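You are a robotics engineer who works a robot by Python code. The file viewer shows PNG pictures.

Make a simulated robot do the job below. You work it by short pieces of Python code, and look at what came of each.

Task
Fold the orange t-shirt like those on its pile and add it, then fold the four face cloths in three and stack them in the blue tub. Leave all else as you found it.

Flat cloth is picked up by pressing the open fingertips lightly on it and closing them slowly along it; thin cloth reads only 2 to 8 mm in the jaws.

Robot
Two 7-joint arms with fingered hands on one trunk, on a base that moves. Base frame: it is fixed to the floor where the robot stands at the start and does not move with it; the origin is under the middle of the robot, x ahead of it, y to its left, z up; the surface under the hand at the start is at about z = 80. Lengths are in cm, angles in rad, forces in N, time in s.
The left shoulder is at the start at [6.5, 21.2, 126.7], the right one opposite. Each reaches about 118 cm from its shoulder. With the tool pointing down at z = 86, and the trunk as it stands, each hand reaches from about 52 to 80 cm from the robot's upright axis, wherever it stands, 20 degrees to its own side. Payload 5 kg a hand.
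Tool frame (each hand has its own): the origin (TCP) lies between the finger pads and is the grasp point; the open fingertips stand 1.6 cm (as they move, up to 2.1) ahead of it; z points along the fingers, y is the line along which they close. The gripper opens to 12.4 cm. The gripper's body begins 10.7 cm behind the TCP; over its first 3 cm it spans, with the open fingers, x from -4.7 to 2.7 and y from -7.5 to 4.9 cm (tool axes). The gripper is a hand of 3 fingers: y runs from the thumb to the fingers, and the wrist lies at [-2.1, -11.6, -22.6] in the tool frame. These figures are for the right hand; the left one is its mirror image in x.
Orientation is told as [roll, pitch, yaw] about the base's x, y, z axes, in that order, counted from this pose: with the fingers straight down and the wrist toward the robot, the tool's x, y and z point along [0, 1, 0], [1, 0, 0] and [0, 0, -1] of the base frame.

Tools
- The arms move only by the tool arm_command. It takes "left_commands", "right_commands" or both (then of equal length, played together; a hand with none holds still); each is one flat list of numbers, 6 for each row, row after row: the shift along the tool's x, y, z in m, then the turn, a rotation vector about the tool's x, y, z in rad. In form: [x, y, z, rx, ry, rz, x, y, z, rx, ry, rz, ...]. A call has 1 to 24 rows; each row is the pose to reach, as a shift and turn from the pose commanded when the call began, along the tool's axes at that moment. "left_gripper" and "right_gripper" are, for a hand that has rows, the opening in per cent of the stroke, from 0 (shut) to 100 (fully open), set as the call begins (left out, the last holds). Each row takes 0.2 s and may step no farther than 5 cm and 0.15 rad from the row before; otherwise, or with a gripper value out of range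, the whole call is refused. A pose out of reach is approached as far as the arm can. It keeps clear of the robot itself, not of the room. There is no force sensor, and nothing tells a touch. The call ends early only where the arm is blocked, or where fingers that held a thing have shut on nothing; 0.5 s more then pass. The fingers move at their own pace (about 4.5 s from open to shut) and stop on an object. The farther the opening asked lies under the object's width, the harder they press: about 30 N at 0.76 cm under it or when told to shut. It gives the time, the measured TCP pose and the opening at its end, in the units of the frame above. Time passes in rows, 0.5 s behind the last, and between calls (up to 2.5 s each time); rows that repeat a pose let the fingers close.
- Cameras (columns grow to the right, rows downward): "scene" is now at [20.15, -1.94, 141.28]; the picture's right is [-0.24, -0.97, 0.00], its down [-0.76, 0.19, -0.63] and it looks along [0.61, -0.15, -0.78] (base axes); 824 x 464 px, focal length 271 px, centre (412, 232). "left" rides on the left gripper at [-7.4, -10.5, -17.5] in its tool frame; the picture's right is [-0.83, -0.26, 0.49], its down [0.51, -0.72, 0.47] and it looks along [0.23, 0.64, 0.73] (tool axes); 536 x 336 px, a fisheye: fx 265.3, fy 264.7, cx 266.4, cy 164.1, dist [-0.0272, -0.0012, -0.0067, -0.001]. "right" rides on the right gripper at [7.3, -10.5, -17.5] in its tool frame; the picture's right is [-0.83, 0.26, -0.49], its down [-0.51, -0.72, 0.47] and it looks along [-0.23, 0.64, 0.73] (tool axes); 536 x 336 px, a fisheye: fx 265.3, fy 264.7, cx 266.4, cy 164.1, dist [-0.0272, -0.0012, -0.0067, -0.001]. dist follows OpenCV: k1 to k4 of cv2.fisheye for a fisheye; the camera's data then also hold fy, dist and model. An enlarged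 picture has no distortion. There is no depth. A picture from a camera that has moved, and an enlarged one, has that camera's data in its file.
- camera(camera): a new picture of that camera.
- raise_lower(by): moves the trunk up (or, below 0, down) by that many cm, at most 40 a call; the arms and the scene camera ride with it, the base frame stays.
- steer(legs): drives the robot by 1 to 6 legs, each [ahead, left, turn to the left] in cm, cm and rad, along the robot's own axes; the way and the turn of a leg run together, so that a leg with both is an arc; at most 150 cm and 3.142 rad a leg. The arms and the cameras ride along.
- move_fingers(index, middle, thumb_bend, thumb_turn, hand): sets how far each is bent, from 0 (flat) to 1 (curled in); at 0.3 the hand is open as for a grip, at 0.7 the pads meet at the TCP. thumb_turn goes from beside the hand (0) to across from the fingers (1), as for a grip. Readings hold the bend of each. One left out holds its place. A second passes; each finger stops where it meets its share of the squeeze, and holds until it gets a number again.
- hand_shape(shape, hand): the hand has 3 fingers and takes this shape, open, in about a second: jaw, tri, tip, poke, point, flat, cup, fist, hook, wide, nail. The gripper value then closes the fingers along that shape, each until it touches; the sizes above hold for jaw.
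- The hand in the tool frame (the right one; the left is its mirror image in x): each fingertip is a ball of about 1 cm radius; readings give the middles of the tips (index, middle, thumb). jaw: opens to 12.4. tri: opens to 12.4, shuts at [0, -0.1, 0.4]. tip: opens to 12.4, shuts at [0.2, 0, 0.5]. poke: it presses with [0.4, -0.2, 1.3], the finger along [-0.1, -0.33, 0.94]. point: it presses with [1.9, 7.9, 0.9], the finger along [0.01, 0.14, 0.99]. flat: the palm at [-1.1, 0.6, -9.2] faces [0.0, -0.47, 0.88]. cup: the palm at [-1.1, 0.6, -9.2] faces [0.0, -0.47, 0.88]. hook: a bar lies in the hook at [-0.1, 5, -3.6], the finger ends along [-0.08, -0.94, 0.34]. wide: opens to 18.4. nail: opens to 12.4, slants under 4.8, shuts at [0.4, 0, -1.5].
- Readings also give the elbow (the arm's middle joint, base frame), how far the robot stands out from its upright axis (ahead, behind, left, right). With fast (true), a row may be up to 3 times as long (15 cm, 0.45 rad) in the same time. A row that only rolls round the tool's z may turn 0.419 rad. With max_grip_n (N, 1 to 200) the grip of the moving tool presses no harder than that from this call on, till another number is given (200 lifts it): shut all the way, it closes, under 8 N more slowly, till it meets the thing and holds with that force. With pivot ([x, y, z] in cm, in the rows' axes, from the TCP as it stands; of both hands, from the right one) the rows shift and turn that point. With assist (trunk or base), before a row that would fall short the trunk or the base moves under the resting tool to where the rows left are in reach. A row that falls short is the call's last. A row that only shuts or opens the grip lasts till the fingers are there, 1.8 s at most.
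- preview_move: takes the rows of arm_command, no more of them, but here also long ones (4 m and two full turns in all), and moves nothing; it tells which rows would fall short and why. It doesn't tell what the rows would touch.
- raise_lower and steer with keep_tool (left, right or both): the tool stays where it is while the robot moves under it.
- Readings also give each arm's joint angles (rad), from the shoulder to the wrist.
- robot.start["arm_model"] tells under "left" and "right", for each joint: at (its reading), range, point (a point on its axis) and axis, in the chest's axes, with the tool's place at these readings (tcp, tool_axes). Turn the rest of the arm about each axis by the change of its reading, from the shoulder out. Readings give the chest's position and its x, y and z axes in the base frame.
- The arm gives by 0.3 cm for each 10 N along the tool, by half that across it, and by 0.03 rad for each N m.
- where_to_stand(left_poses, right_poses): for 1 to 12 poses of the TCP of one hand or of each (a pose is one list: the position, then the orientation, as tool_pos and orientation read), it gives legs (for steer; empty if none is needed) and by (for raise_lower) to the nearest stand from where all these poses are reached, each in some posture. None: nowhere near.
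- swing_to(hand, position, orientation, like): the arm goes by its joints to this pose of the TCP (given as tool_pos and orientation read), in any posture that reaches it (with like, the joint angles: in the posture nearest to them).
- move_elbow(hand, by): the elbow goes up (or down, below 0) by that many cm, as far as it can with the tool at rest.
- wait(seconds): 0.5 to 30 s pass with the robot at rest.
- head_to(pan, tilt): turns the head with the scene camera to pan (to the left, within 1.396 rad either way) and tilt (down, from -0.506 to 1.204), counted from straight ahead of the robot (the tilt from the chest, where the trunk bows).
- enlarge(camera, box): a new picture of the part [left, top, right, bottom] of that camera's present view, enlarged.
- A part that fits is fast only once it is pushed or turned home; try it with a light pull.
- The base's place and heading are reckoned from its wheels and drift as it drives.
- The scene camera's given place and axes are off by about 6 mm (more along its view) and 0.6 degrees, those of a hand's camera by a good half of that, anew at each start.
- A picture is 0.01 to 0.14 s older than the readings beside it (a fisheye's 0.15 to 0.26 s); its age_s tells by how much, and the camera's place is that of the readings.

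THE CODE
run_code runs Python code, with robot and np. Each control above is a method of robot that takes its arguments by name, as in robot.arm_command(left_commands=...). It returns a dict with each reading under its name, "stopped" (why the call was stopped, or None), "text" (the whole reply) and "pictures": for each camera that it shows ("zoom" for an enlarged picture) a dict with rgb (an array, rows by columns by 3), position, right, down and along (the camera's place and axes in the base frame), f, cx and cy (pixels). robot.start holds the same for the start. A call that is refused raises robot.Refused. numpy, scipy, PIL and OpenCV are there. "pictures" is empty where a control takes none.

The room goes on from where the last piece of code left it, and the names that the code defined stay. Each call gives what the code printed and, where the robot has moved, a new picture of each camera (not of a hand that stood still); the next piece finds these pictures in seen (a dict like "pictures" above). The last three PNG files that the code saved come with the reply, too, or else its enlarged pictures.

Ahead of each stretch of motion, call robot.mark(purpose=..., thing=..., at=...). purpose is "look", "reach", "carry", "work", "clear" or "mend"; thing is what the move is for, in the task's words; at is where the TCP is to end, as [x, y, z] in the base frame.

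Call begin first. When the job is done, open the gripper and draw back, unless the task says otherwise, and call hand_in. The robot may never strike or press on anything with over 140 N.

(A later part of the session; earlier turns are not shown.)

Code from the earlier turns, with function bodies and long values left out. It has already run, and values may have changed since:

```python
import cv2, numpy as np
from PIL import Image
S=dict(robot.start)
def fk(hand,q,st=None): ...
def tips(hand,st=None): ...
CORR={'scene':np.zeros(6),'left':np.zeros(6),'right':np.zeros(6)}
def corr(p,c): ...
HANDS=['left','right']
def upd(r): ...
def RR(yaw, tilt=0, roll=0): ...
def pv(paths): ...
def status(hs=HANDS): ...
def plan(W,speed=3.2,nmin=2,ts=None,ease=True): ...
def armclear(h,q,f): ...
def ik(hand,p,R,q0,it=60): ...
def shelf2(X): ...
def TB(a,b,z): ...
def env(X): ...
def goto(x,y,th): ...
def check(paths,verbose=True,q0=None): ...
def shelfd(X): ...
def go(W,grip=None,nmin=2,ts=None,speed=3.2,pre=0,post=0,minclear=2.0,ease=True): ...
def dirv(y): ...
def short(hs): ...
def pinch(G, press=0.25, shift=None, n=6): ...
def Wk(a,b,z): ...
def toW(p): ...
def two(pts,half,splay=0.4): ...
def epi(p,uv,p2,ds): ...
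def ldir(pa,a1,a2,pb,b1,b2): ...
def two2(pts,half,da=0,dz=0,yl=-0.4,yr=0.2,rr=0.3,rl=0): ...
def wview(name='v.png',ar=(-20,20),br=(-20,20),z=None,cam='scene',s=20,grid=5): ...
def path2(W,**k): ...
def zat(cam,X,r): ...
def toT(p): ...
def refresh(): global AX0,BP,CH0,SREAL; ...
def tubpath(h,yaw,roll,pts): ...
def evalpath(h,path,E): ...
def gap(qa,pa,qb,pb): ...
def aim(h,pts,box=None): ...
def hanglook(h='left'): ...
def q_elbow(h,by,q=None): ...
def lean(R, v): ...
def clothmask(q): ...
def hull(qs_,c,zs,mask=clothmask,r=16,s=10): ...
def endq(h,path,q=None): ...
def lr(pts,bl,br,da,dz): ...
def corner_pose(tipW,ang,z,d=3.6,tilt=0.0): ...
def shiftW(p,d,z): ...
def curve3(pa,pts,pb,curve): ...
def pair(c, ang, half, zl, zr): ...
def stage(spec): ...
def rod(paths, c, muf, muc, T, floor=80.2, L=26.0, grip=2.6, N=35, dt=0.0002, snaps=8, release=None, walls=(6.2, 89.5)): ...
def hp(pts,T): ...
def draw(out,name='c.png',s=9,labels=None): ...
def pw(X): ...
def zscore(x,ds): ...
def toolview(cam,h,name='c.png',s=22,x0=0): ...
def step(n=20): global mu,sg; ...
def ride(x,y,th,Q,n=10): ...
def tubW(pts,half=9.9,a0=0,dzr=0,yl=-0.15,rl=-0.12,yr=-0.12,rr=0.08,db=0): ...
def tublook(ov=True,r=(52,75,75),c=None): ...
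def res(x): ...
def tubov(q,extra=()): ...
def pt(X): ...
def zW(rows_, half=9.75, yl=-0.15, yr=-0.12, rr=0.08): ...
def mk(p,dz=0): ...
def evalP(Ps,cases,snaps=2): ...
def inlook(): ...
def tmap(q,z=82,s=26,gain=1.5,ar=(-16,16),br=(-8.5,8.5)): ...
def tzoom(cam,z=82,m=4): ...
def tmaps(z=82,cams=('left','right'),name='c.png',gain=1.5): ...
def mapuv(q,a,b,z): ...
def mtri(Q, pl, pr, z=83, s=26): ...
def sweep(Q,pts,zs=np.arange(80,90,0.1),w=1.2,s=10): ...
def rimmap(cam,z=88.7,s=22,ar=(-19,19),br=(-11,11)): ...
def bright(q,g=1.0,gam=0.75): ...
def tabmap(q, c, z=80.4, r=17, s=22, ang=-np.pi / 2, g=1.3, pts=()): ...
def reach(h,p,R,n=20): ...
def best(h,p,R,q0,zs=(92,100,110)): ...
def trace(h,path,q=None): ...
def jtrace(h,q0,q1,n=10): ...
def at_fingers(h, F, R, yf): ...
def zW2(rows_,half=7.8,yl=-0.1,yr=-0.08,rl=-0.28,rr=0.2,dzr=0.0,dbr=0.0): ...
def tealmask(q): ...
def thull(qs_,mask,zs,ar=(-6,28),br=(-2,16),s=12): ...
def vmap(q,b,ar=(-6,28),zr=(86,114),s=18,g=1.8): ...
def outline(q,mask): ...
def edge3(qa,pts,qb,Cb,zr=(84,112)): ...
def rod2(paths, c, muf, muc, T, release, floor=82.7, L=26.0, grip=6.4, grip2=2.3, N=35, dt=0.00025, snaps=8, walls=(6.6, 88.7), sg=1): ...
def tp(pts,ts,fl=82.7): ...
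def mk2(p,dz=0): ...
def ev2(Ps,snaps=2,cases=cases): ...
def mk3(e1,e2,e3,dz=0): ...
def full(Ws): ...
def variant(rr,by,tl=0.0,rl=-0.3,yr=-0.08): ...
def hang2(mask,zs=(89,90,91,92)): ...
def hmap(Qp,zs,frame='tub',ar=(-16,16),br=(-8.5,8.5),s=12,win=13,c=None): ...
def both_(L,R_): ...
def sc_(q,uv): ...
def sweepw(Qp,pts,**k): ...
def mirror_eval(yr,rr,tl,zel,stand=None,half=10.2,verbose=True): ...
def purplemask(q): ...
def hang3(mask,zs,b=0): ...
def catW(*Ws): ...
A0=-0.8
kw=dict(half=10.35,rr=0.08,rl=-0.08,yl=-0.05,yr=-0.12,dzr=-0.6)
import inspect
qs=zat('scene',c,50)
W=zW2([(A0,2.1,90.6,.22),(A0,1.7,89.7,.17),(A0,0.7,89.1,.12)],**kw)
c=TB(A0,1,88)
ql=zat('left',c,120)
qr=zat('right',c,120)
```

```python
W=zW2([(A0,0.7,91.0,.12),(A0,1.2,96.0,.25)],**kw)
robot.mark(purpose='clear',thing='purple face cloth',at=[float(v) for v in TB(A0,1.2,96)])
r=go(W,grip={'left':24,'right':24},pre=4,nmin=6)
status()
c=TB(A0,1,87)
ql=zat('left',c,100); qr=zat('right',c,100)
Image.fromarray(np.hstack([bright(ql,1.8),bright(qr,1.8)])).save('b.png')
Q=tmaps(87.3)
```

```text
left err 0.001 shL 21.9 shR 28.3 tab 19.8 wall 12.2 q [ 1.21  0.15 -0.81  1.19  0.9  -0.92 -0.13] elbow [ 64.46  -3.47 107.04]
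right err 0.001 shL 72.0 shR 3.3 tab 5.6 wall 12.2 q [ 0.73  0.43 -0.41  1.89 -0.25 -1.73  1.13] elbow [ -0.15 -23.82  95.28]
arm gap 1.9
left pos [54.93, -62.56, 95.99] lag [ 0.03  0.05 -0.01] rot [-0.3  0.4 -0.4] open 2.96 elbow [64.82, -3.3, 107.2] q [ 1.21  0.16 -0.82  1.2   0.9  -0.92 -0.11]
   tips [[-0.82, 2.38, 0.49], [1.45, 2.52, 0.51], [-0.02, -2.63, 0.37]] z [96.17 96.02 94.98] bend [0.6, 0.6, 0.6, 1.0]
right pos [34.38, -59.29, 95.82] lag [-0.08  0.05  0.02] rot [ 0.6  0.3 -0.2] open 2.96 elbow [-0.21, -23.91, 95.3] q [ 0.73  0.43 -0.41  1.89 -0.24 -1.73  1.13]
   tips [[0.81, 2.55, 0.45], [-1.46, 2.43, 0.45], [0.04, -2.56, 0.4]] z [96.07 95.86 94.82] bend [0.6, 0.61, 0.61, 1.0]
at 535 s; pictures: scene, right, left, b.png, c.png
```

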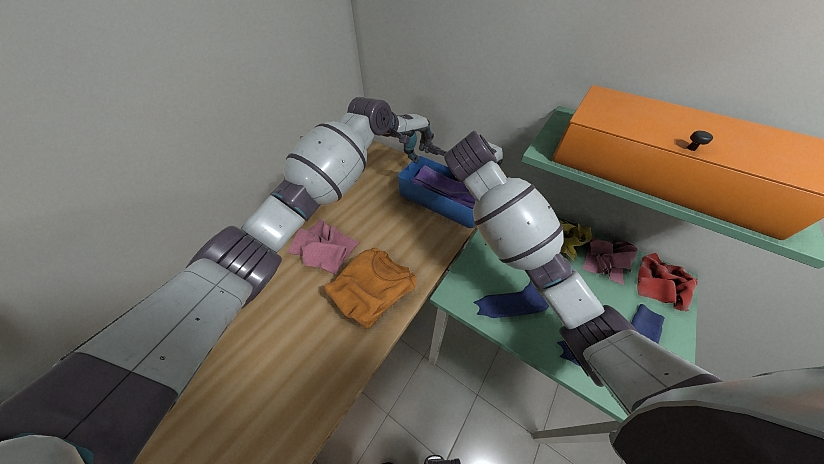

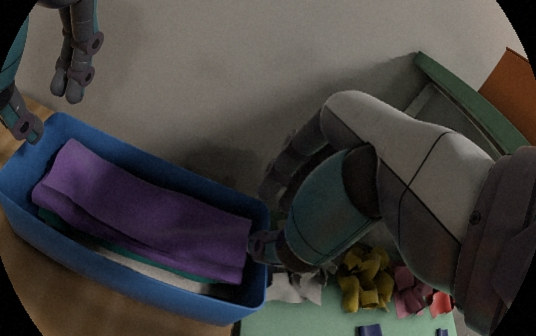

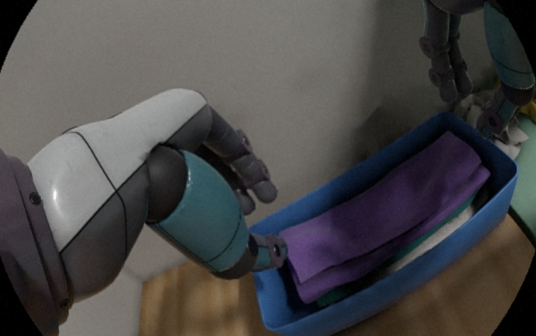

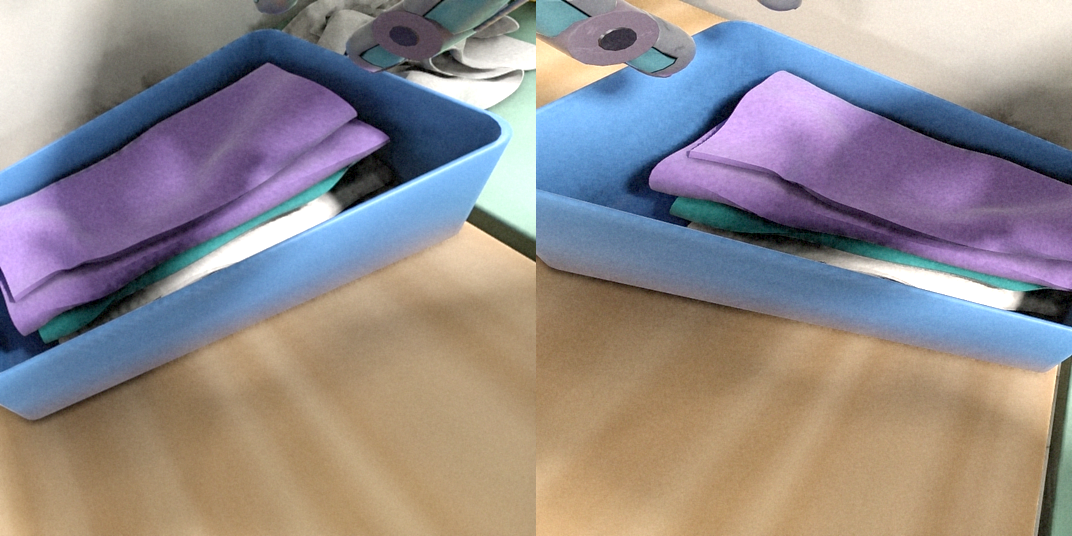

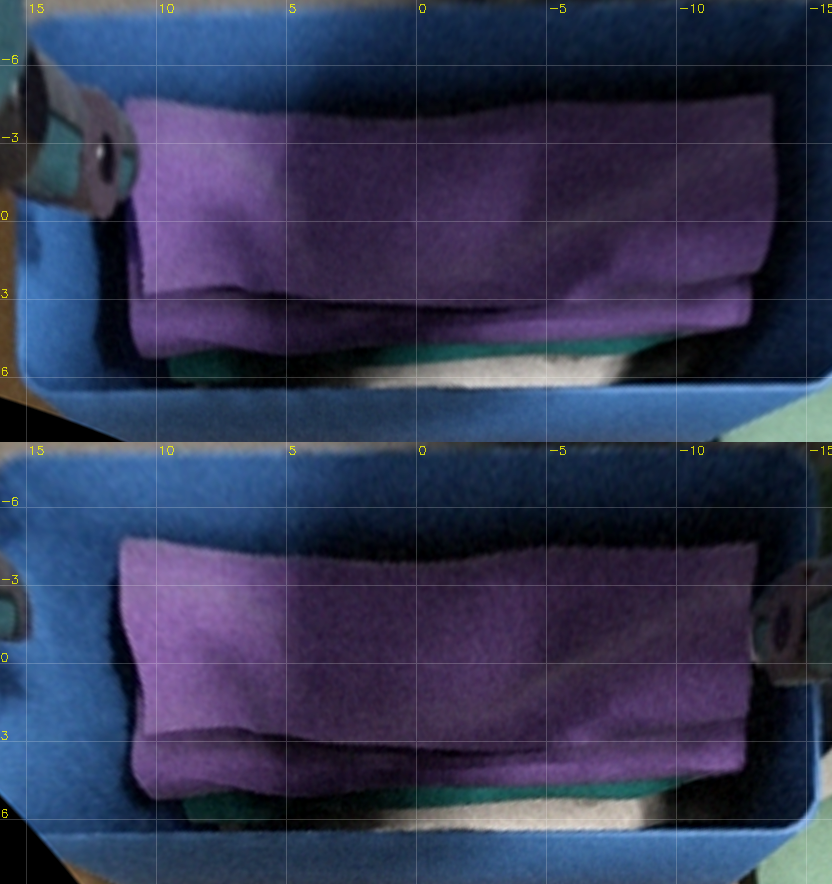

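```python
pts=[TB(a,b,0)[:2] for a in (8,3,-3,-9) for b in (-3.8,-1,2,4.3)]
try:
    res=sweep(Q,pts,zs=np.arange(84,92,0.1))
    print(res)
except Exception as e: print(e)
qs=zat('scene',[71,-27,81],45); Image.fromarray(bright(qs,1.3)).save('a.png')
Image.fromarray(tabmap(qs,[71,-28],z=80.5)).save('b.png')
```

```text
[(np.float64(52.57736310052952), np.float64(-67.29827171870228), 84.0, 0.29), (np.float64(53.01972854309076), np.float64(-64.53343667566126), 85.7, 0.0), (np.float64(53.493691517263514), np.float64(-61.57111341526018), 84.0, 0.38), (np.float64(53.857063130795964), np.float64(-59.29999891561935), 84.5, 0.49), (np.float64(47.64015766652771), np.float64(-66.50833342841435), 84.8, 0.39), (np.float64(48.08252310908895), np.float64(-63.74349838537333), 84.3, 0.65), (np.float64(48.55648608326171), np.float64(-60.78117512497224), 84.3, 0.58), (np.float64(48.91985769679416), np.float64(-58.51006062533141), 84.6, 0.63), (np.float64(41.71551114572554), np.float64(-65.56040748006883), 85.9, 0.43), (np.float64(42.15787658828678), np.float64(-62.795572437027815), 85.7, 0.61), (np.float64(42.63183956245954), np.float64(-59.83324917662673), 85.5, 0.56), (np.float64(42.99521117599199), np.float64(-57.5621346769859), 86.0, 0.46), (np.float64(35.79086462492337), np.float64(-64.6124815317233), 88.2, 0.83), (np.float64(36.23323006748461), np.float64(-61.847646488682294), 88.9, 0.56), (np.float64(36.70719304165737), np.float64(-58.88532322828121), 87.8, 0.6), (np.float64(37.07056465518982), np.float64(-56.61420872864038), 88.7, 0.87)]
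at 535 s; pictures: a.png, b.png
```

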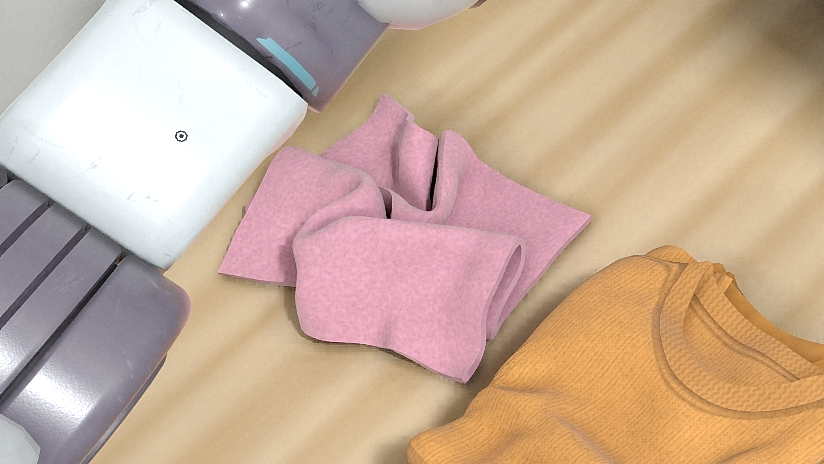

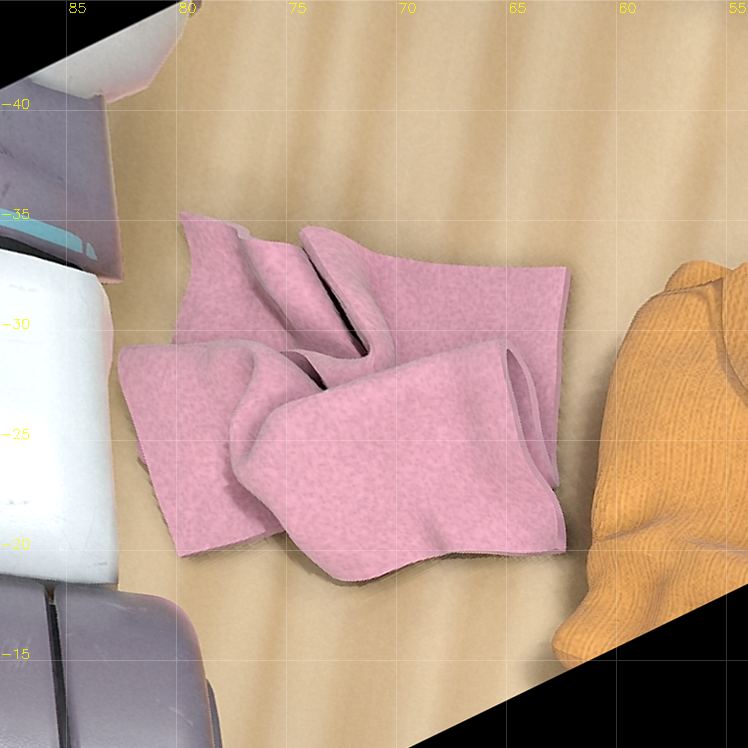

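```python
print(sweep(Q,[(a,b) for a in (8,3,-3,-9,-12) for b in (-4.2,2.6,4.5)],zs=np.arange(84,92,0.1)))
```

```text
[(8, -4.2, 86.8, 0.99), (8, 2.6, 87.1, 0.97), (8, 4.5, 86.4, 0.98), (3, -4.2, 89.0, 0.97), (3, 2.6, 87.1, 0.95), (3, 4.5, 84.0, 0.94), (-3, -4.2, 89.3, 0.96), (-3, 2.6, 86.2, 0.92), (-3, 4.5, 86.0, 0.98), (-9, -4.2, 89.4, 0.94), (-9, 2.6, 85.9, 0.94), (-9, 4.5, 84.0, 0.88), (-12, -4.2, 90.6, 0.93), (-12, 2.6, 84.0, 0.97), (-12, 4.5, 87.7, 0.96)]
at 535 s; pictures: none, as the robot has not moved
```

```python
def at_thumb(F,R,y=-3.6): return np.array(F,float)-R@np.array([0,y,0.35])
def piled(X): return np.linalg.norm([max(0,41-X[0],X[0]-60.5),max(0,-32-X[1],X[1]+10.5),max(0,X[2]-86.7)])
def pileclear(pp,q0=None):
    for h,path in pp.items():
        q=np.array(q0[h] if q0 else S[h+'_joint angles']); m=99
        for p,R in path:
            q,e=ik(h,p,R,q); P=fk(h,q)[2]
            m=min(m,armclear(h,q,piled),piled(p)-2.5,piled(p+R@np.array([0,1,-9]))-5,piled(P[6])-5)
        print(h,'pile',round(m,1))
RL=RR(-1.52,0.35,-0.05); RRr=RR(-1.15,0.35,0.1)
tA=np.array([77.9,-21.4]); tB=np.array([64.6,-21.2])
W={'left':[([62,-53,99],RR(-1.68,0.33,-0.08)),([76,-30,95],RL),(at_thumb(np.r_[tA,86],RL),RL)],
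   'right':[([42,-50,98],RR(-1.6,0.35,0.1)),([61,-29,96],RRr),(at_thumb(np.r_[tB,86],RRr),RRr)]}
pp=plan(W,speed=3.6); print(len(pp['left'])); check(pp); pileclear(pp); print(pv(pp)); trace('right',pp['right'][::2])
```

```text
17
left err 0.001 shL 1.6 shR 28.8 tab 16.1 wall 14.6 q [ 0.55  0.92 -0.51  1.87  0.96 -0.61  0.02] elbow [ 76.44  38.19 105.24]
right err 0.001 shL 35.0 shR 5.6 tab 3.4 wall 15.3 q [ 0.67  0.1  -1.01  1.88 -0.48 -1.49  1.13] elbow [ 12.66 -13.08  90.02]
arm gap 0.6
left pile 14.0
right pile 2.9
every row is in reach
[ 35. -58.  96.] e 0.00 [ 0.73  0.42 -0.43  1.92 -0.25 -1.72  1.12] [ -0. -24.  95.] shR 5.6 tab 6.6
[ 38. -55.  97.] e 0.00 [ 0.71  0.42 -0.47  1.98 -0.27 -1.71  1.11] [ -0. -23.  95.] shR 8.4 tab 6.2
[ 41. -51.  98.] e 0.00 [ 0.7   0.41 -0.55  2.05 -0.29 -1.69  1.09] [  0. -22.  94.] shR 12.2 tab 5.5
[ 47. -45.  98.] e 0.00 [ 0.7   0.35 -0.65  2.1  -0.32 -1.68  1.06] [  3. -21.  93.] shR 16.8 tab 4.6
[ 53. -37.  97.] e 0.00 [ 0.71  0.27 -0.76  2.1  -0.35 -1.67  1.04] [  6. -19.  92.] shR 22.1 tab 3.7
[ 59. -31.  97.] e 0.00 [ 0.72  0.2  -0.86  2.08 -0.36 -1.63  1.02] [ 10. -18.  92.] shR 26.2 tab 3.4
[ 62. -28.  95.] e 0.00 [ 0.72  0.15 -0.93  2.03 -0.38 -1.59  1.03] [ 12. -16.  91.] shR 28.5 tab 3.4
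[ 65. -25.  91.] e 0.00 [ 0.69  0.12 -0.98  1.94 -0.44 -1.54  1.09] [ 12. -14.  91.] shR 30.3 tab 3.6
[ 66. -24.  88.] e 0.00 [ 0.67  0.1  -1.01  1.88 -0.48 -1.49  1.13] [ 13. -13.  90.] shR 31.5 tab 4.0
at 535 s; pictures: scene
```

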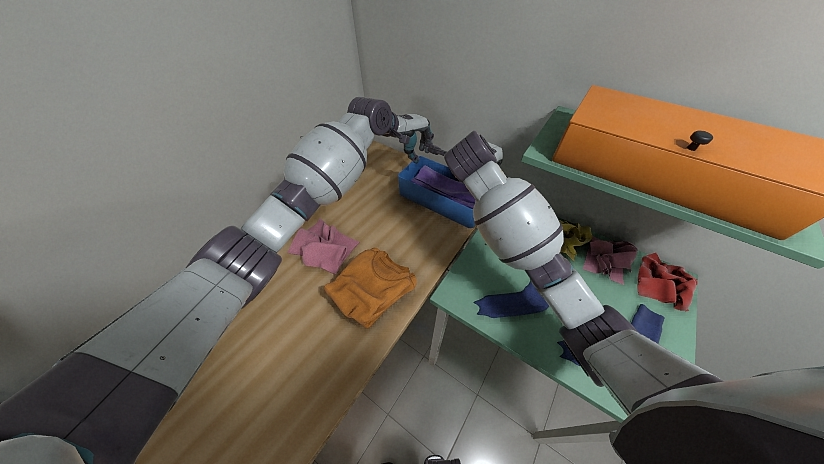

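```python
def sim(Ws,q0=None,verbose=True):
    pps=full(Ws); q={h:np.array(S[h+'_joint angles']) for h in HANDS}
    if q0: q.update(q0)
    for pp in pps:
        check(pp,q0=q); pileclear(pp,q0=q)
        for h in pp: q[h]=endq(h,pp[h],q[h])
        print('--')
    return q
def Wth(tA,tB,z,yl,yr,t,rl=-0.05,rr=0.1):
    RL=RR(yl,t,rl); RRr=RR(yr,t,rr)
    return {'left':[(at_thumb(np.r_[tA,z],RL),RL)],'right':[(at_thumb(np.r_[tB,z],RRr),RRr)]}
Wa={'left':[([62,-53,99],RR(-1.6,0.33,-0.08)),([76,-30,95],RR(-1.35,0.35,-0.15))],'right':[([42,-50,98],RR(-1.6,0.3,0.1)),([61,-29,96],RR(-1.15,0.3,0.2))]}
for dl,dr in ((-8,0),(-8,6)):
    print('=====',dl,dr)
    q0={'left':q_elbow('left',dl),'right':q_elbow('right',dr)}
    print(fk('left',q0['left'])[2][3],fk('right',q0['right'])[2][3],armclear('right',q0['right'],shelf2))
    sim([(catW(Wa,Wth(tA,tB,86,-1.35,-1.1,0.33,-0.15,0.2)),{}),(Wth(tA,tB,81.1,-1.35,-1.1,0.33,-0.15,0.2),{}),(Wth([85.3,-11],[65.3,-13],81.1,-1.45,-1.4,0.33),{}),(Wth([85.3,-11],[65.3,-13],81.1,-1.45,-1.45,0.03),{})],q0)
```

```text
===== -8 0
[ 50.31  -6.32 101.4 ] [ -0.26 -23.86  95.3 ] 4.404335571975269
left err 0.001 shL 15.4 shR 28.8 tab 0.4 wall 13.7 q [ 0.42  0.16  0.23  1.88  0.72 -1.24 -0.46] elbow [51.76 23.75 87.43]
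right err 0.001 shL 38.1 shR 5.5 tab 3.0 wall 15.2 q [ 0.64  0.14 -0.96  1.92 -0.39 -1.37  1.13] elbow [ 10.26 -13.1   89.6 ]
arm gap 1.9
left pile 6.9
right pile 2.9
--
left err 0.000 shL 16.4 shR 58.2 tab 0.0 wall 13.7 q [ 0.39  0.15  0.23  1.81  0.74 -1.16 -0.53] elbow [50.39 24.63 87.02]
right err 0.000 shL 38.5 shR 31.7 tab 3.4 wall 28.9 q [ 0.61  0.16 -0.98  1.84 -0.43 -1.28  1.18] elbow [  8.94 -12.16  89.05]
arm gap 2.7
left pile 12.0
right pile 0.5
--
left err 0.000 shL 9.8 shR 60.5 tab 0.1 wall 9.1 q [ 0.3   0.3   0.35  1.81  0.96 -1.18 -0.72] elbow [54.47 32.2  88.34]
right err 0.000 shL 26.8 shR 33.5 tab 4.5 wall 29.1 q [ 0.53 -0.07 -1.06  1.75 -0.77 -1.64  1.31] elbow [15.95 -3.1  87.94]
arm gap 2.7
left pile 13.7
right pile 0.6
--
left err 0.000 shL 8.9 shR 68.0 tab 1.8 wall 8.2 q [ 0.41  0.38  0.21  1.77  0.75 -1.4  -0.52] elbow [59.51 29.58 90.16]
right err 0.000 shL 26.9 shR 39.6 tab 8.0 wall 29.0 q [ 0.52 -0.13 -0.88  1.75 -0.54 -1.71  1.22] elbow [18.33 -1.58 88.42]
arm gap 2.0
left pile 20.9
right pile 0.8
--
===== -8 6
[ 50.31  -6.32 101.4 ] [ -5.22 -29.6  101.3 ] 2.32315933494701
left err 0.001 shL 15.4 shR 28.8 tab 0.4 wall 13.7 q [ 0.42  0.16  0.23  1.88  0.72 -1.24 -0.46] elbow [51.76 23.75 87.43]
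right err 0.001 shL 38.1 shR 3.3 tab 5.1 wall 15.2 q [ 0.81  0.24 -1.15  1.92 -0.29 -1.44  1.33] elbow [ 10.14 -20.9   93.62]
arm gap 1.9
left pile 6.9
right pile 2.9
--
left err 0.000 shL 16.4 shR 58.2 tab 0.0 wall 13.7 q [ 0.39  0.15  0.23  1.81  0.74 -1.16 -0.53] elbow [50.39 24.63 87.02]
right err 0.000 shL 38.5 shR 24.3 tab 4.3 wall 28.9 q [ 0.78  0.25 -1.17  1.84 -0.34 -1.35  1.38] elbow [  9.08 -19.81  92.78]
arm gap 2.7
left pile 12.0
right pile 0.5
--
left err 0.000 shL 9.8 shR 60.5 tab 0.1 wall 9.1 q [ 0.3   0.3   0.35  1.81  0.96 -1.18 -0.72] elbow [54.47 32.2  88.34]
right err 0.000 shL 26.8 shR 26.4 tab 3.7 wall 29.1 q [ 0.7   0.01 -1.23  1.75 -0.59 -1.77  1.47] elbow [ 16.89 -11.26  90.41]
arm gap 2.7
left pile 13.7
right pile 0.6
--
left err 0.000 shL 8.9 shR 68.0 tab 1.8 wall 8.2 q [ 0.41  0.38  0.21  1.77  0.75 -1.4  -0.52] elbow [59.51 29.58 90.16]
right err 0.000 shL 26.9 shR 33.7 tab 6.2 wall 29.0 q [ 0.68 -0.02 -1.05  1.75 -0.35 -1.8   1.41] elbow [17.87 -9.83 90.22]
arm gap 2.0
left pile 20.9
right pile 0.8
--
at 535 s; pictures: none, as the robot has not moved
```

```python
def pileclear(pp,q0=None):
    for h,path in pp.items():
        q=np.array(q0[h] if q0 else S[h+'_joint angles']); m=99;m2=99
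        for p,R in path:
            q,e=ik(h,p,R,q); P=fk(h,q)[2]
            m=min(m,armclear(h,q,piled),piled(P[6])-5); m2=min(m2,piled(p)-2.5,piled(p+R@np.array([0,1,-9]))-5)
        if h=='right': print(h,'pile arm',round(m,1),'hand',round(m2,1))
for dl,dr in ((0,0),(-3,0)):
    print('=====',dl,dr)
    q0={'left':q_elbow('left',dl),'right':q_elbow('right',dr)}
    sim([(catW(Wa,Wth(tA,tB,86,-1.35,-1.1,0.33,-0.15,0.2)),{}),(Wth(tA,tB,81.1,-1.35,-1.1,0.33,-0.15,0.2),{}),(Wth([85.3,-11],[65.3,-13],81.1,-1.45,-1.4,0.33),{}),(Wth([85.3,-11],[65.3,-13],81.1,-1.45,-1.45,0.03),{})],q0)
```

```text
===== 0 0
left err 0.001 shL 2.7 shR 28.8 tab 15.0 wall 13.7 q [ 0.51  0.9  -0.46  1.88  0.85 -0.65  0.23] elbow [ 75.45  38.31 104.03]
right err 0.001 shL 38.1 shR 5.5 tab 3.0 wall 15.2 q [ 0.64  0.14 -0.96  1.92 -0.39 -1.37  1.13] elbow [ 10.26 -13.1   89.6 ]
arm gap 1.9
right pile arm 5.2 hand 2.9
--
left err 0.000 shL 4.2 shR 58.2 tab 12.8 wall 13.7 q [ 0.49  0.86 -0.49  1.81  0.84 -0.57  0.18] elbow [ 74.24  38.06 102.52]
right err 0.000 shL 38.5 shR 31.7 tab 3.4 wall 28.9 q [ 0.61  0.16 -0.98  1.84 -0.43 -1.28  1.18] elbow [  8.94 -12.16  89.05]
arm gap 2.7
right pile arm 2.0 hand 0.5
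--
left err 0.000 shL -2.0 shR 60.5 tab 13.4 wall 9.1 q [ 0.41  1.15 -0.54  1.81  1.18 -0.34 -0.08] elbow [ 78.58  45.76 113.08]
right err 0.000 shL 26.8 shR 33.5 tab 4.5 wall 29.1 q [ 0.53 -0.07 -1.06  1.75 -0.77 -1.64  1.31] elbow [15.95 -3.1  87.94]
arm gap 2.7
right pile arm 1.7 hand 0.6
--
left err 0.000 shL -2.8 shR 68.0 tab 15.2 wall 8.2 q [ 0.59  1.08 -0.61  1.77  1.11 -0.76  0.  ] elbow [ 79.55  40.89 111.27]
right err 0.000 shL 26.9 shR 39.6 tab 8.0 wall 29.0 q [ 0.52 -0.13 -0.88  1.75 -0.54 -1.71  1.22] elbow [18.33 -1.58 88.42]
arm gap 2.0
right pile arm 5.0 hand 0.8
--
===== -3 0
left err 0.001 shL 7.4 shR 28.8 tab 9.0 wall 13.7 q [ 0.4   0.66 -0.18  1.88  0.86 -0.85 -0.02] elbow [68.02 36.06 96.17]
right err 0.001 shL 38.1 shR 5.5 tab 3.0 wall 15.2 q [ 0.64  0.14 -0.96  1.92 -0.39 -1.37  1.13] elbow [ 10.26 -13.1   89.6 ]
arm gap 1.9
right pile arm 5.2 hand 2.9
--
left err 0.000 shL 8.7 shR 58.2 tab 8.2 wall 13.7 q [ 0.38  0.64 -0.21  1.81  0.87 -0.77 -0.09] elbow [66.7  36.24 95.23]
right err 0.000 shL 38.5 shR 31.7 tab 3.4 wall 28.9 q [ 0.61  0.16 -0.98  1.84 -0.43 -1.28  1.18] elbow [  8.94 -12.16  89.05]
arm gap 2.7
right pile arm 2.0 hand 0.5
--
left err 0.000 shL 2.7 shR 60.5 tab 9.2 wall 9.1 q [ 0.22  0.86 -0.12  1.81  1.18 -0.64 -0.35] elbow [ 70.59  45.41 102.  ]
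right err 0.000 shL 26.8 shR 33.5 tab 4.5 wall 29.1 q [ 0.53 -0.07 -1.06  1.75 -0.77 -1.64  1.31] elbow [15.95 -3.1  87.94]
arm gap 2.7
right pile arm 1.7 hand 0.6
--
left err 0.000 shL 1.1 shR 68.0 tab 13.7 wall 8.2 q [ 0.42  0.87 -0.26  1.77  1.03 -0.97 -0.15] elbow [ 73.92  40.15 102.95]
right err 0.000 shL 26.9 shR 39.6 tab 8.0 wall 29.0 q [ 0.52 -0.13 -0.88  1.75 -0.54 -1.71  1.22] elbow [18.33 -1.58 88.42]
arm gap 2.0
right pile arm 5.0 hand 0.8
--
at 535 s; pictures: none, as the robot has not moved
```

```python
Wh=catW(Wa,Wth(tA,tB,86,-1.35,-1.1,0.3,-0.15,0.2))
robot.mark(purpose='reach',thing='pink face cloth',at=[float(v) for v in Wh['left'][-1][0]])
r=robot.move_elbow(hand='left',by=-4.5); upd(r); print(S['left_elbow'])
pp=plan(Wh,speed=3.6); pileclear(pp)
r=go(Wh,grip={'left':41.5,'right':41.5},speed=3.6)
status()
ql=zat('left',np.r_[72,-25,81],100); qr=zat('right',np.r_[72,-25,81],100); qs=zat('scene',[71,-25,81],45)
Image.fromarray(np.hstack([bright(ql,1.4),bright(qr,1.4)])).save('c.png')
Image.fromarray(np.hstack([tabmap(q,[72,-26],z=80.4,r=14,pts=[tA,tB]) for q in (ql,qr)])).save('b.png')
Image.fromarray(bright(qs,1.3)).save('a.png')
```

```text
[58.48, -4.3, 103.29]
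right pile arm 5.4 hand 2.9
left err 0.001 shL 9.4 shR 28.8 tab 6.4 wall 13.6 q [ 0.4   0.55 -0.09  1.87  0.84 -0.98 -0.11] elbow [64.68 33.56 93.4 ]
right err 0.001 shL 38.2 shR 5.6 tab 3.1 wall 15.2 q [ 0.64  0.14 -0.95  1.91 -0.36 -1.38  1.11] elbow [ 10.6  -13.15  89.71]
arm gap 1.9
left pos [78.67, -24.66, 87.43] lag [-0.01 -0.02  0.04] rot [-0.2 -0.3 -0.3] open 5.05 elbow [72.21, 37.0, 100.09] q [ 0.46  0.78 -0.32  1.88  0.87 -0.78  0.11]
   tips [[-0.94, 3.55, 0.47], [1.46, 3.51, 0.46], [-0.05, -3.72, 0.46]] z [88.18 87.83 85.9 ] bend [0.54, 0.53, 0.54, 1.0]
right pos [66.04, -24.16, 87.49] lag [-0.01  0.05  0.1 ] rot [ 0.3 -0.  -0.1] open 5.05 elbow [10.71, -13.4, 89.81] q [ 0.65  0.14 -0.95  1.91 -0.35 -1.39  1.11]
   tips [[0.88, 3.43, 0.48], [-1.57, 3.53, 0.48], [-0.03, -3.6, 0.39]] z [88.21 87.78 86.07] bend [0.53, 0.54, 0.54, 1.0]
at 540 s; pictures: scene, right, left, c.png, b.png, a.png
```

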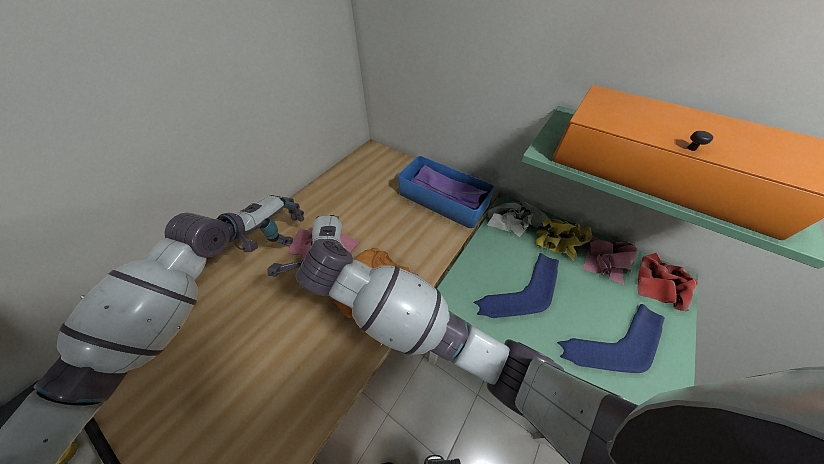

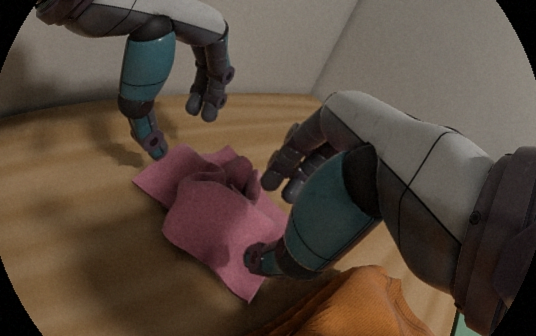

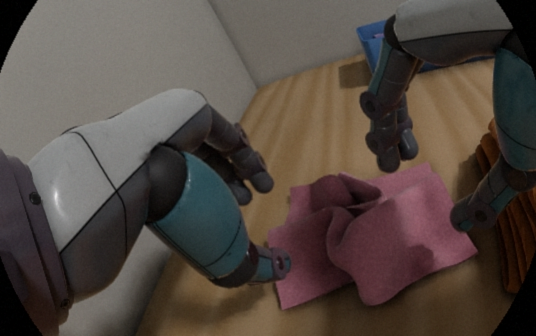

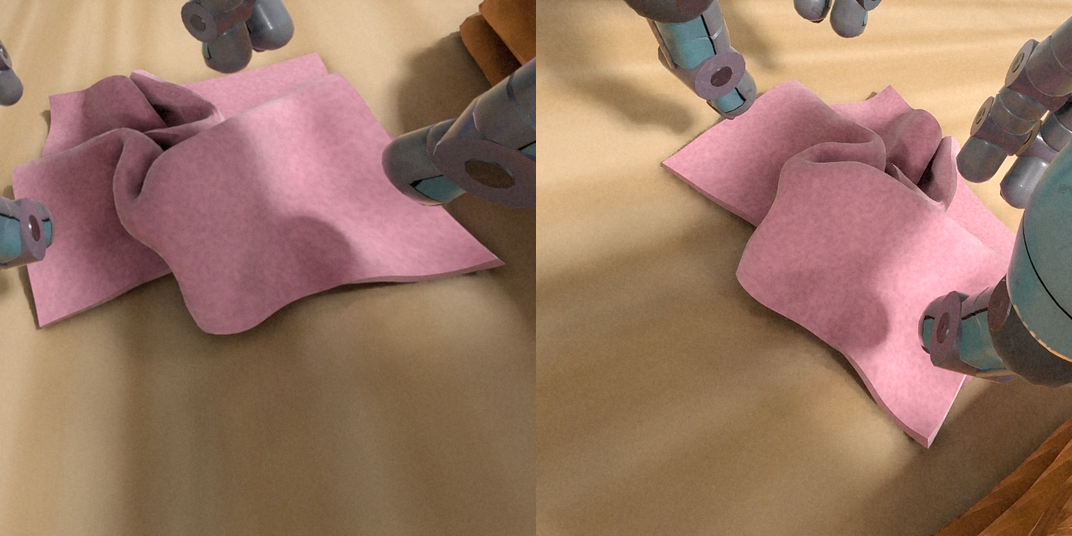

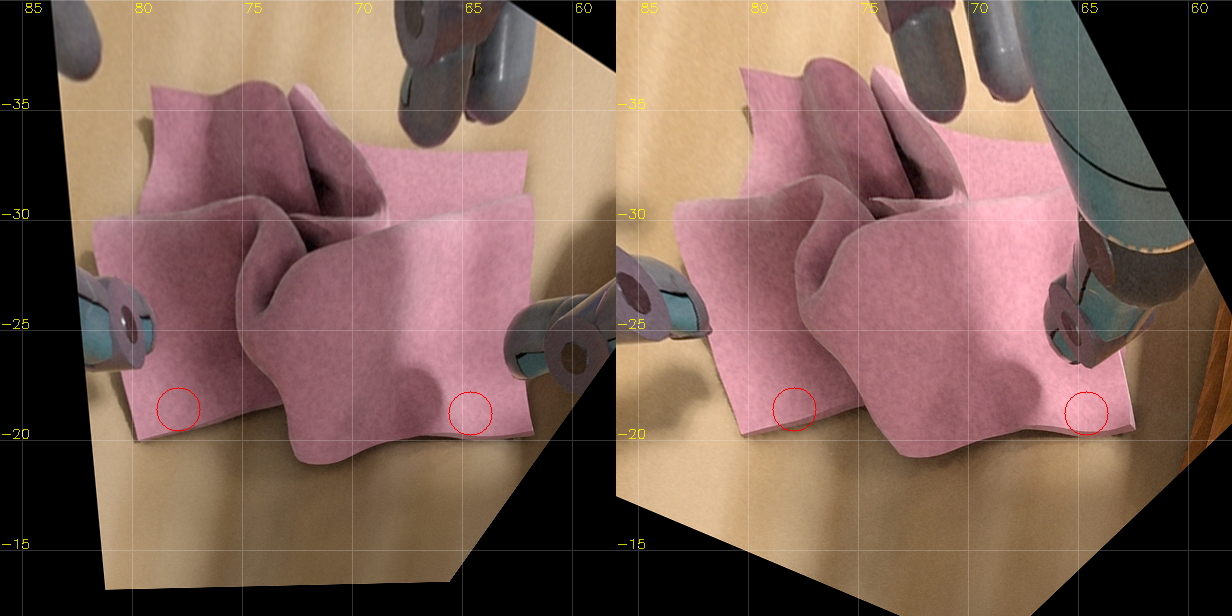

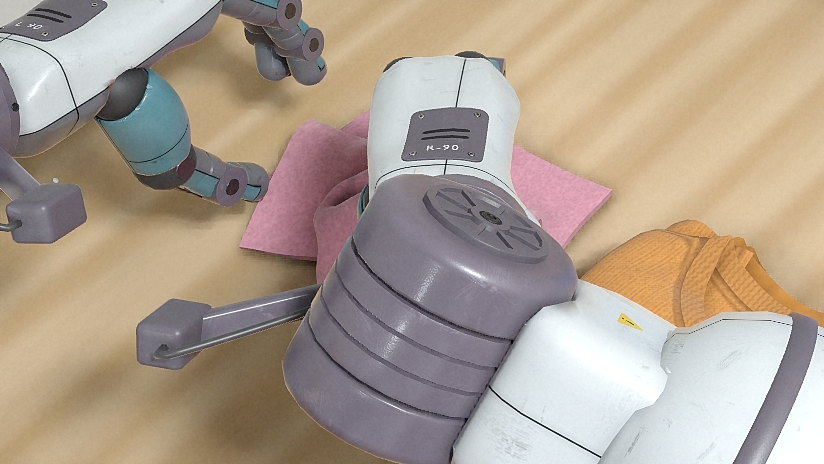

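```python
def tri3(L):
    A=np.zeros((3,3));b=np.zeros(3)
    for o,X in L:
        o=np.array(o,float); d=np.array(X,float)-o; d/=np.linalg.norm(d); M=np.eye(3)-np.outer(d,d);A+=M;b+=M@o
    return np.linalg.solve(A,b)
ol,or_,os_=ql['position'],qr['position'],qs['position']; print(ol,or_,os_)
print('foldB',tri3([(ol,[61.8,-31,80.4]),(os_,[65,-29.5,80.5])]))
print('foldA',tri3([(ol,[81.7,-30,80.4]),(or_,[83.4,-30.8,80.4]),(os_,[82.5,-29.2,80.5])]))
print('A',tri3([(ol,[79.7,-20,80.4]),(or_,[80.1,-20.3,80.4]),(os_,[79.8,-19.8,80.5])]))
print('B',tri3([(ol,[61.8,-20.4,80.4]),(or_,[62.5,-20.6,80.4]),(os_,[62.4,-20,80.5])]))
print('D',tri3([(ol,[79.1,-36,80.4]),(or_,[80.3,-36.8,80.4]),(os_,[79.8,-35.3,80.5])]))
for h in HANDS: print(tips(h))
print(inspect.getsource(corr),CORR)
```

```text
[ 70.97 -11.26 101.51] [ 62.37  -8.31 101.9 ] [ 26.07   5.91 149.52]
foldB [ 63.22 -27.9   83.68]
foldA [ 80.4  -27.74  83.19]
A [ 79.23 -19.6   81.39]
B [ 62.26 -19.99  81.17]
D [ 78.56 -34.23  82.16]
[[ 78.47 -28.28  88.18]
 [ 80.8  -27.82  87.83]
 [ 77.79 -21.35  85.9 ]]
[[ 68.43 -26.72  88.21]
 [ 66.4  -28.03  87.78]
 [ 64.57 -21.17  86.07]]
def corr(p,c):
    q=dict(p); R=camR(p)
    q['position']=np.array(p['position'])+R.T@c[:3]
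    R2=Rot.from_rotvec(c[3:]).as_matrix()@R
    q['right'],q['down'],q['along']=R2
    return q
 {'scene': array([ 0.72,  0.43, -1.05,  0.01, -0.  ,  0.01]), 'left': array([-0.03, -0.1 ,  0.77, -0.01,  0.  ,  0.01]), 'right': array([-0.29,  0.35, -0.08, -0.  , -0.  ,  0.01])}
at 540 s; pictures: none, as the robot has not moved
```

```python
tA=np.array([77.7,-21.6]); tB=np.array([64.4,-21.5])
def Wth2(tA,tB,zl,zr,yl,yr,t,rl,rr,yth=(-3.72,-3.6)):
    RL=RR(yl,t,rl); RRr=RR(yr,t,rr)
    return {'left':[(at_thumb(np.r_[tA,zl],RL,yth[0]),RL)],'right':[(at_thumb(np.r_[tB,zr],RRr,yth[1]),RRr)]}
W1=Wth2(tA,tB,81.0,81.35,-1.35,-1.1,0.25,-0.15,0.2)
W2=Wth2([85.2,-12],[65.2,-13],81.0,81.35,-1.45,-1.35,0.25,-0.05,0.1)
q0={'left':q_elbow('left',-7)}
sim([(W1,{}),(W2,{})],q0)
robot.mark(purpose='reach',thing='pink face cloth',at=[float(v) for v in W1['left'][-1][0]])
r=robot.move_elbow(hand='left',by=-7); upd(r); print(S['left_elbow'])
for h in HANDS:
    r=robot.move_fingers(index=0.2,middle=0.2,hand=h); upd(r)
status()
r=go(W1,nmin=5,minclear=1.5)
short(HANDS)
ql=zat('left',np.r_[72,-25,81],130); qr=zat('right',np.r_[72,-25,81],130)
Image.fromarray(np.hstack([bright(ql,1.4),bright(qr,1.4)])).save('c.png')
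```

```text
left err 0.000 shL 10.9 shR 57.9 tab 5.5 wall 13.5 q [ 0.4   0.51 -0.12  1.79  0.81 -0.96 -0.15] elbow [63.46 32.61 92.49]
right err 0.000 shL 38.8 shR 31.4 tab 3.4 wall 28.9 q [ 0.63  0.15 -0.95  1.84 -0.33 -1.32  1.14] elbow [  9.68 -12.75  89.38]
arm gap 2.4
right pile arm 2.8 hand 0.7
--
left err 0.000 shL 4.8 shR 60.1 tab 6.1 wall 8.7 q [ 0.28  0.69 -0.01  1.79  1.05 -0.9  -0.38] elbow [66.91 40.86 96.74]
right err 0.000 shL 27.8 shR 32.9 tab 4.2 wall 29.1 q [ 0.56 -0.05 -1.04  1.78 -0.65 -1.64  1.27] elbow [15.81 -4.75 88.22]
arm gap 2.6
right pile arm 2.5 hand 0.8
--
[64.41, 33.51, 93.31]
left pos [78.63, -24.65, 87.39] lag [-0.05 -0.01 -0.  ] rot [-0.2 -0.1 -0.3] open 10.96 elbow [64.41, 33.51, 93.31] q [ 0.4   0.54 -0.08  1.87  0.83 -0.98 -0.11]
   tips [[-1.02, 8.75, -0.3], [1.6, 9.29, 0.12], [-0.05, -3.72, 0.46]] z [90.42 89.81 85.86] bend [0.21, 0.2, 0.6, 0.99]
right pos [65.97, -24.17, 87.45] lag [-0.08  0.04  0.06] rot [ 0.3 -0.  -0.1] open 10.56 elbow [10.59, -13.3, 89.8] q [ 0.65  0.14 -0.95  1.91 -0.35 -1.39  1.11]
   tips [[1.03, 8.29, -0.15], [-1.56, 9.24, 0.03], [0.05, -3.67, 0.36]] z [90.21 89.83 86.05] bend [0.25, 0.21, 0.54, 1.0]
left err 0.001 shL 9.8 shR 57.6 tab 5.7 wall 13.5 q [ 0.4   0.52 -0.12  1.79  0.82 -0.95 -0.15] elbow [63.68 32.75 92.72]
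right err 0.001 shL 38.3 shR 31.2 tab 3.4 wall 28.9 q [ 0.62  0.15 -0.95  1.84 -0.33 -1.32  1.14] elbow [  9.66 -12.74  89.43]
arm gap 2.4
left [ 78.48 -24.89  82.73] lag 0.47 open 10.82 tips y [8.75, 9.29, -3.5] z [85.34 84.7  81.58] elbow [63.89, 32.81, 92.82]
right [ 65.71 -24.45  82.92] lag 0.35 open 10.7 tips y [8.59, 9.25, -3.42] z [85.45 84.77 81.79] elbow [9.68, -12.8, 89.39]
at 545 s; pictures: scene, right, left, c.png
```

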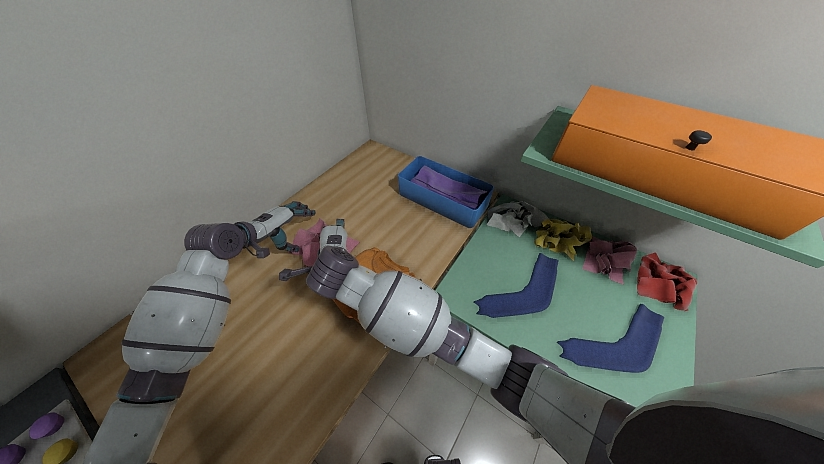

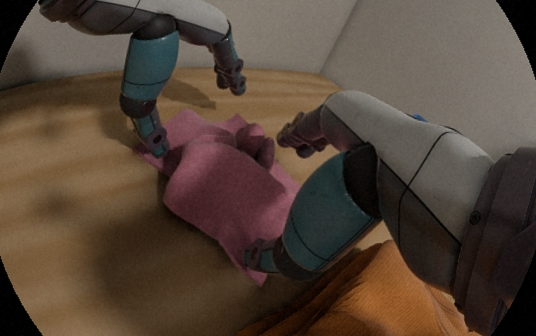

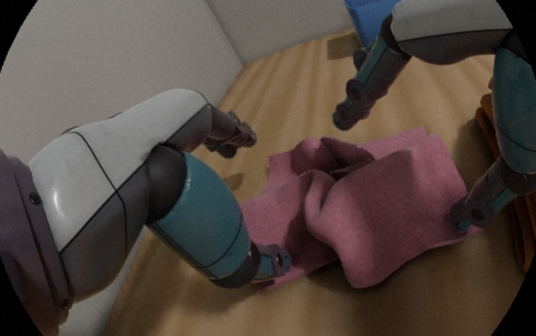

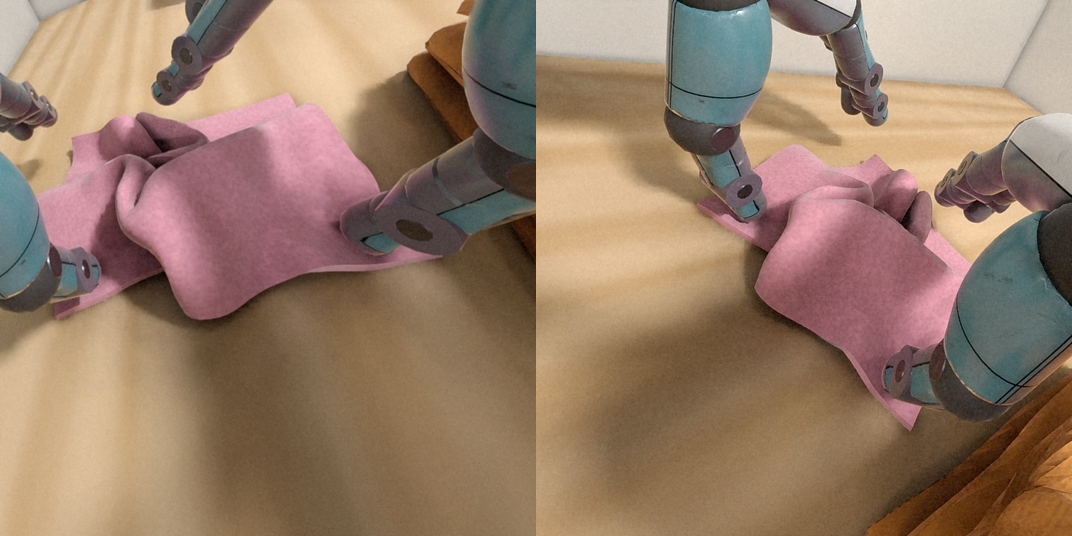

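```python
W2=Wth2([85.8,-12],[65.8,-13],81.05,81.35,-1.45,-1.35,0.22,-0.03,0.05)
robot.mark(purpose='work',thing='pink face cloth',at=[float(v) for v in W2['left'][-1][0]])
r=go(W2,nmin=7,minclear=1.5)
short(HANDS)
ql=zat('left',np.r_[75,-21,81],130); qr=zat('right',np.r_[75,-21,81],130)
Image.fromarray(np.hstack([bright(ql,1.4),bright(qr,1.4)])).save('c.png')
Image.fromarray(np.hstack([tabmap(q,[75,-22],z=80.4,r=16,s=18,pts=[tips('left')[2],tips('right')[2]]) for q in (ql,qr)])).save('b.png')
```

```text
left err 0.001 shL 4.5 shR 59.3 tab 6.1 wall 8.2 q [ 0.3   0.71 -0.04  1.78  1.02 -0.91 -0.36] elbow [67.64 40.47 97.27]
right err 0.001 shL 26.4 shR 32.3 tab 3.8 wall 28.3 q [ 0.58 -0.08 -1.04  1.73 -0.62 -1.69  1.24] elbow [17.6  -4.94 88.87]
arm gap 2.0
left [ 86.07 -15.58  82.54] lag 0.34 open 10.5 tips y [8.75, 9.29, -3.18] z [84.76 84.38 81.58] elbow [67.58, 40.29, 97.19]
right [ 66.46 -16.31  82.74] lag 0.26 open 10.56 tips y [8.7, 9.25, -3.29] z [84.92 84.59 81.7 ] elbow [17.69, -7.1, 89.4]
at 547 s; pictures: scene, right, left, c.png, b.png
```

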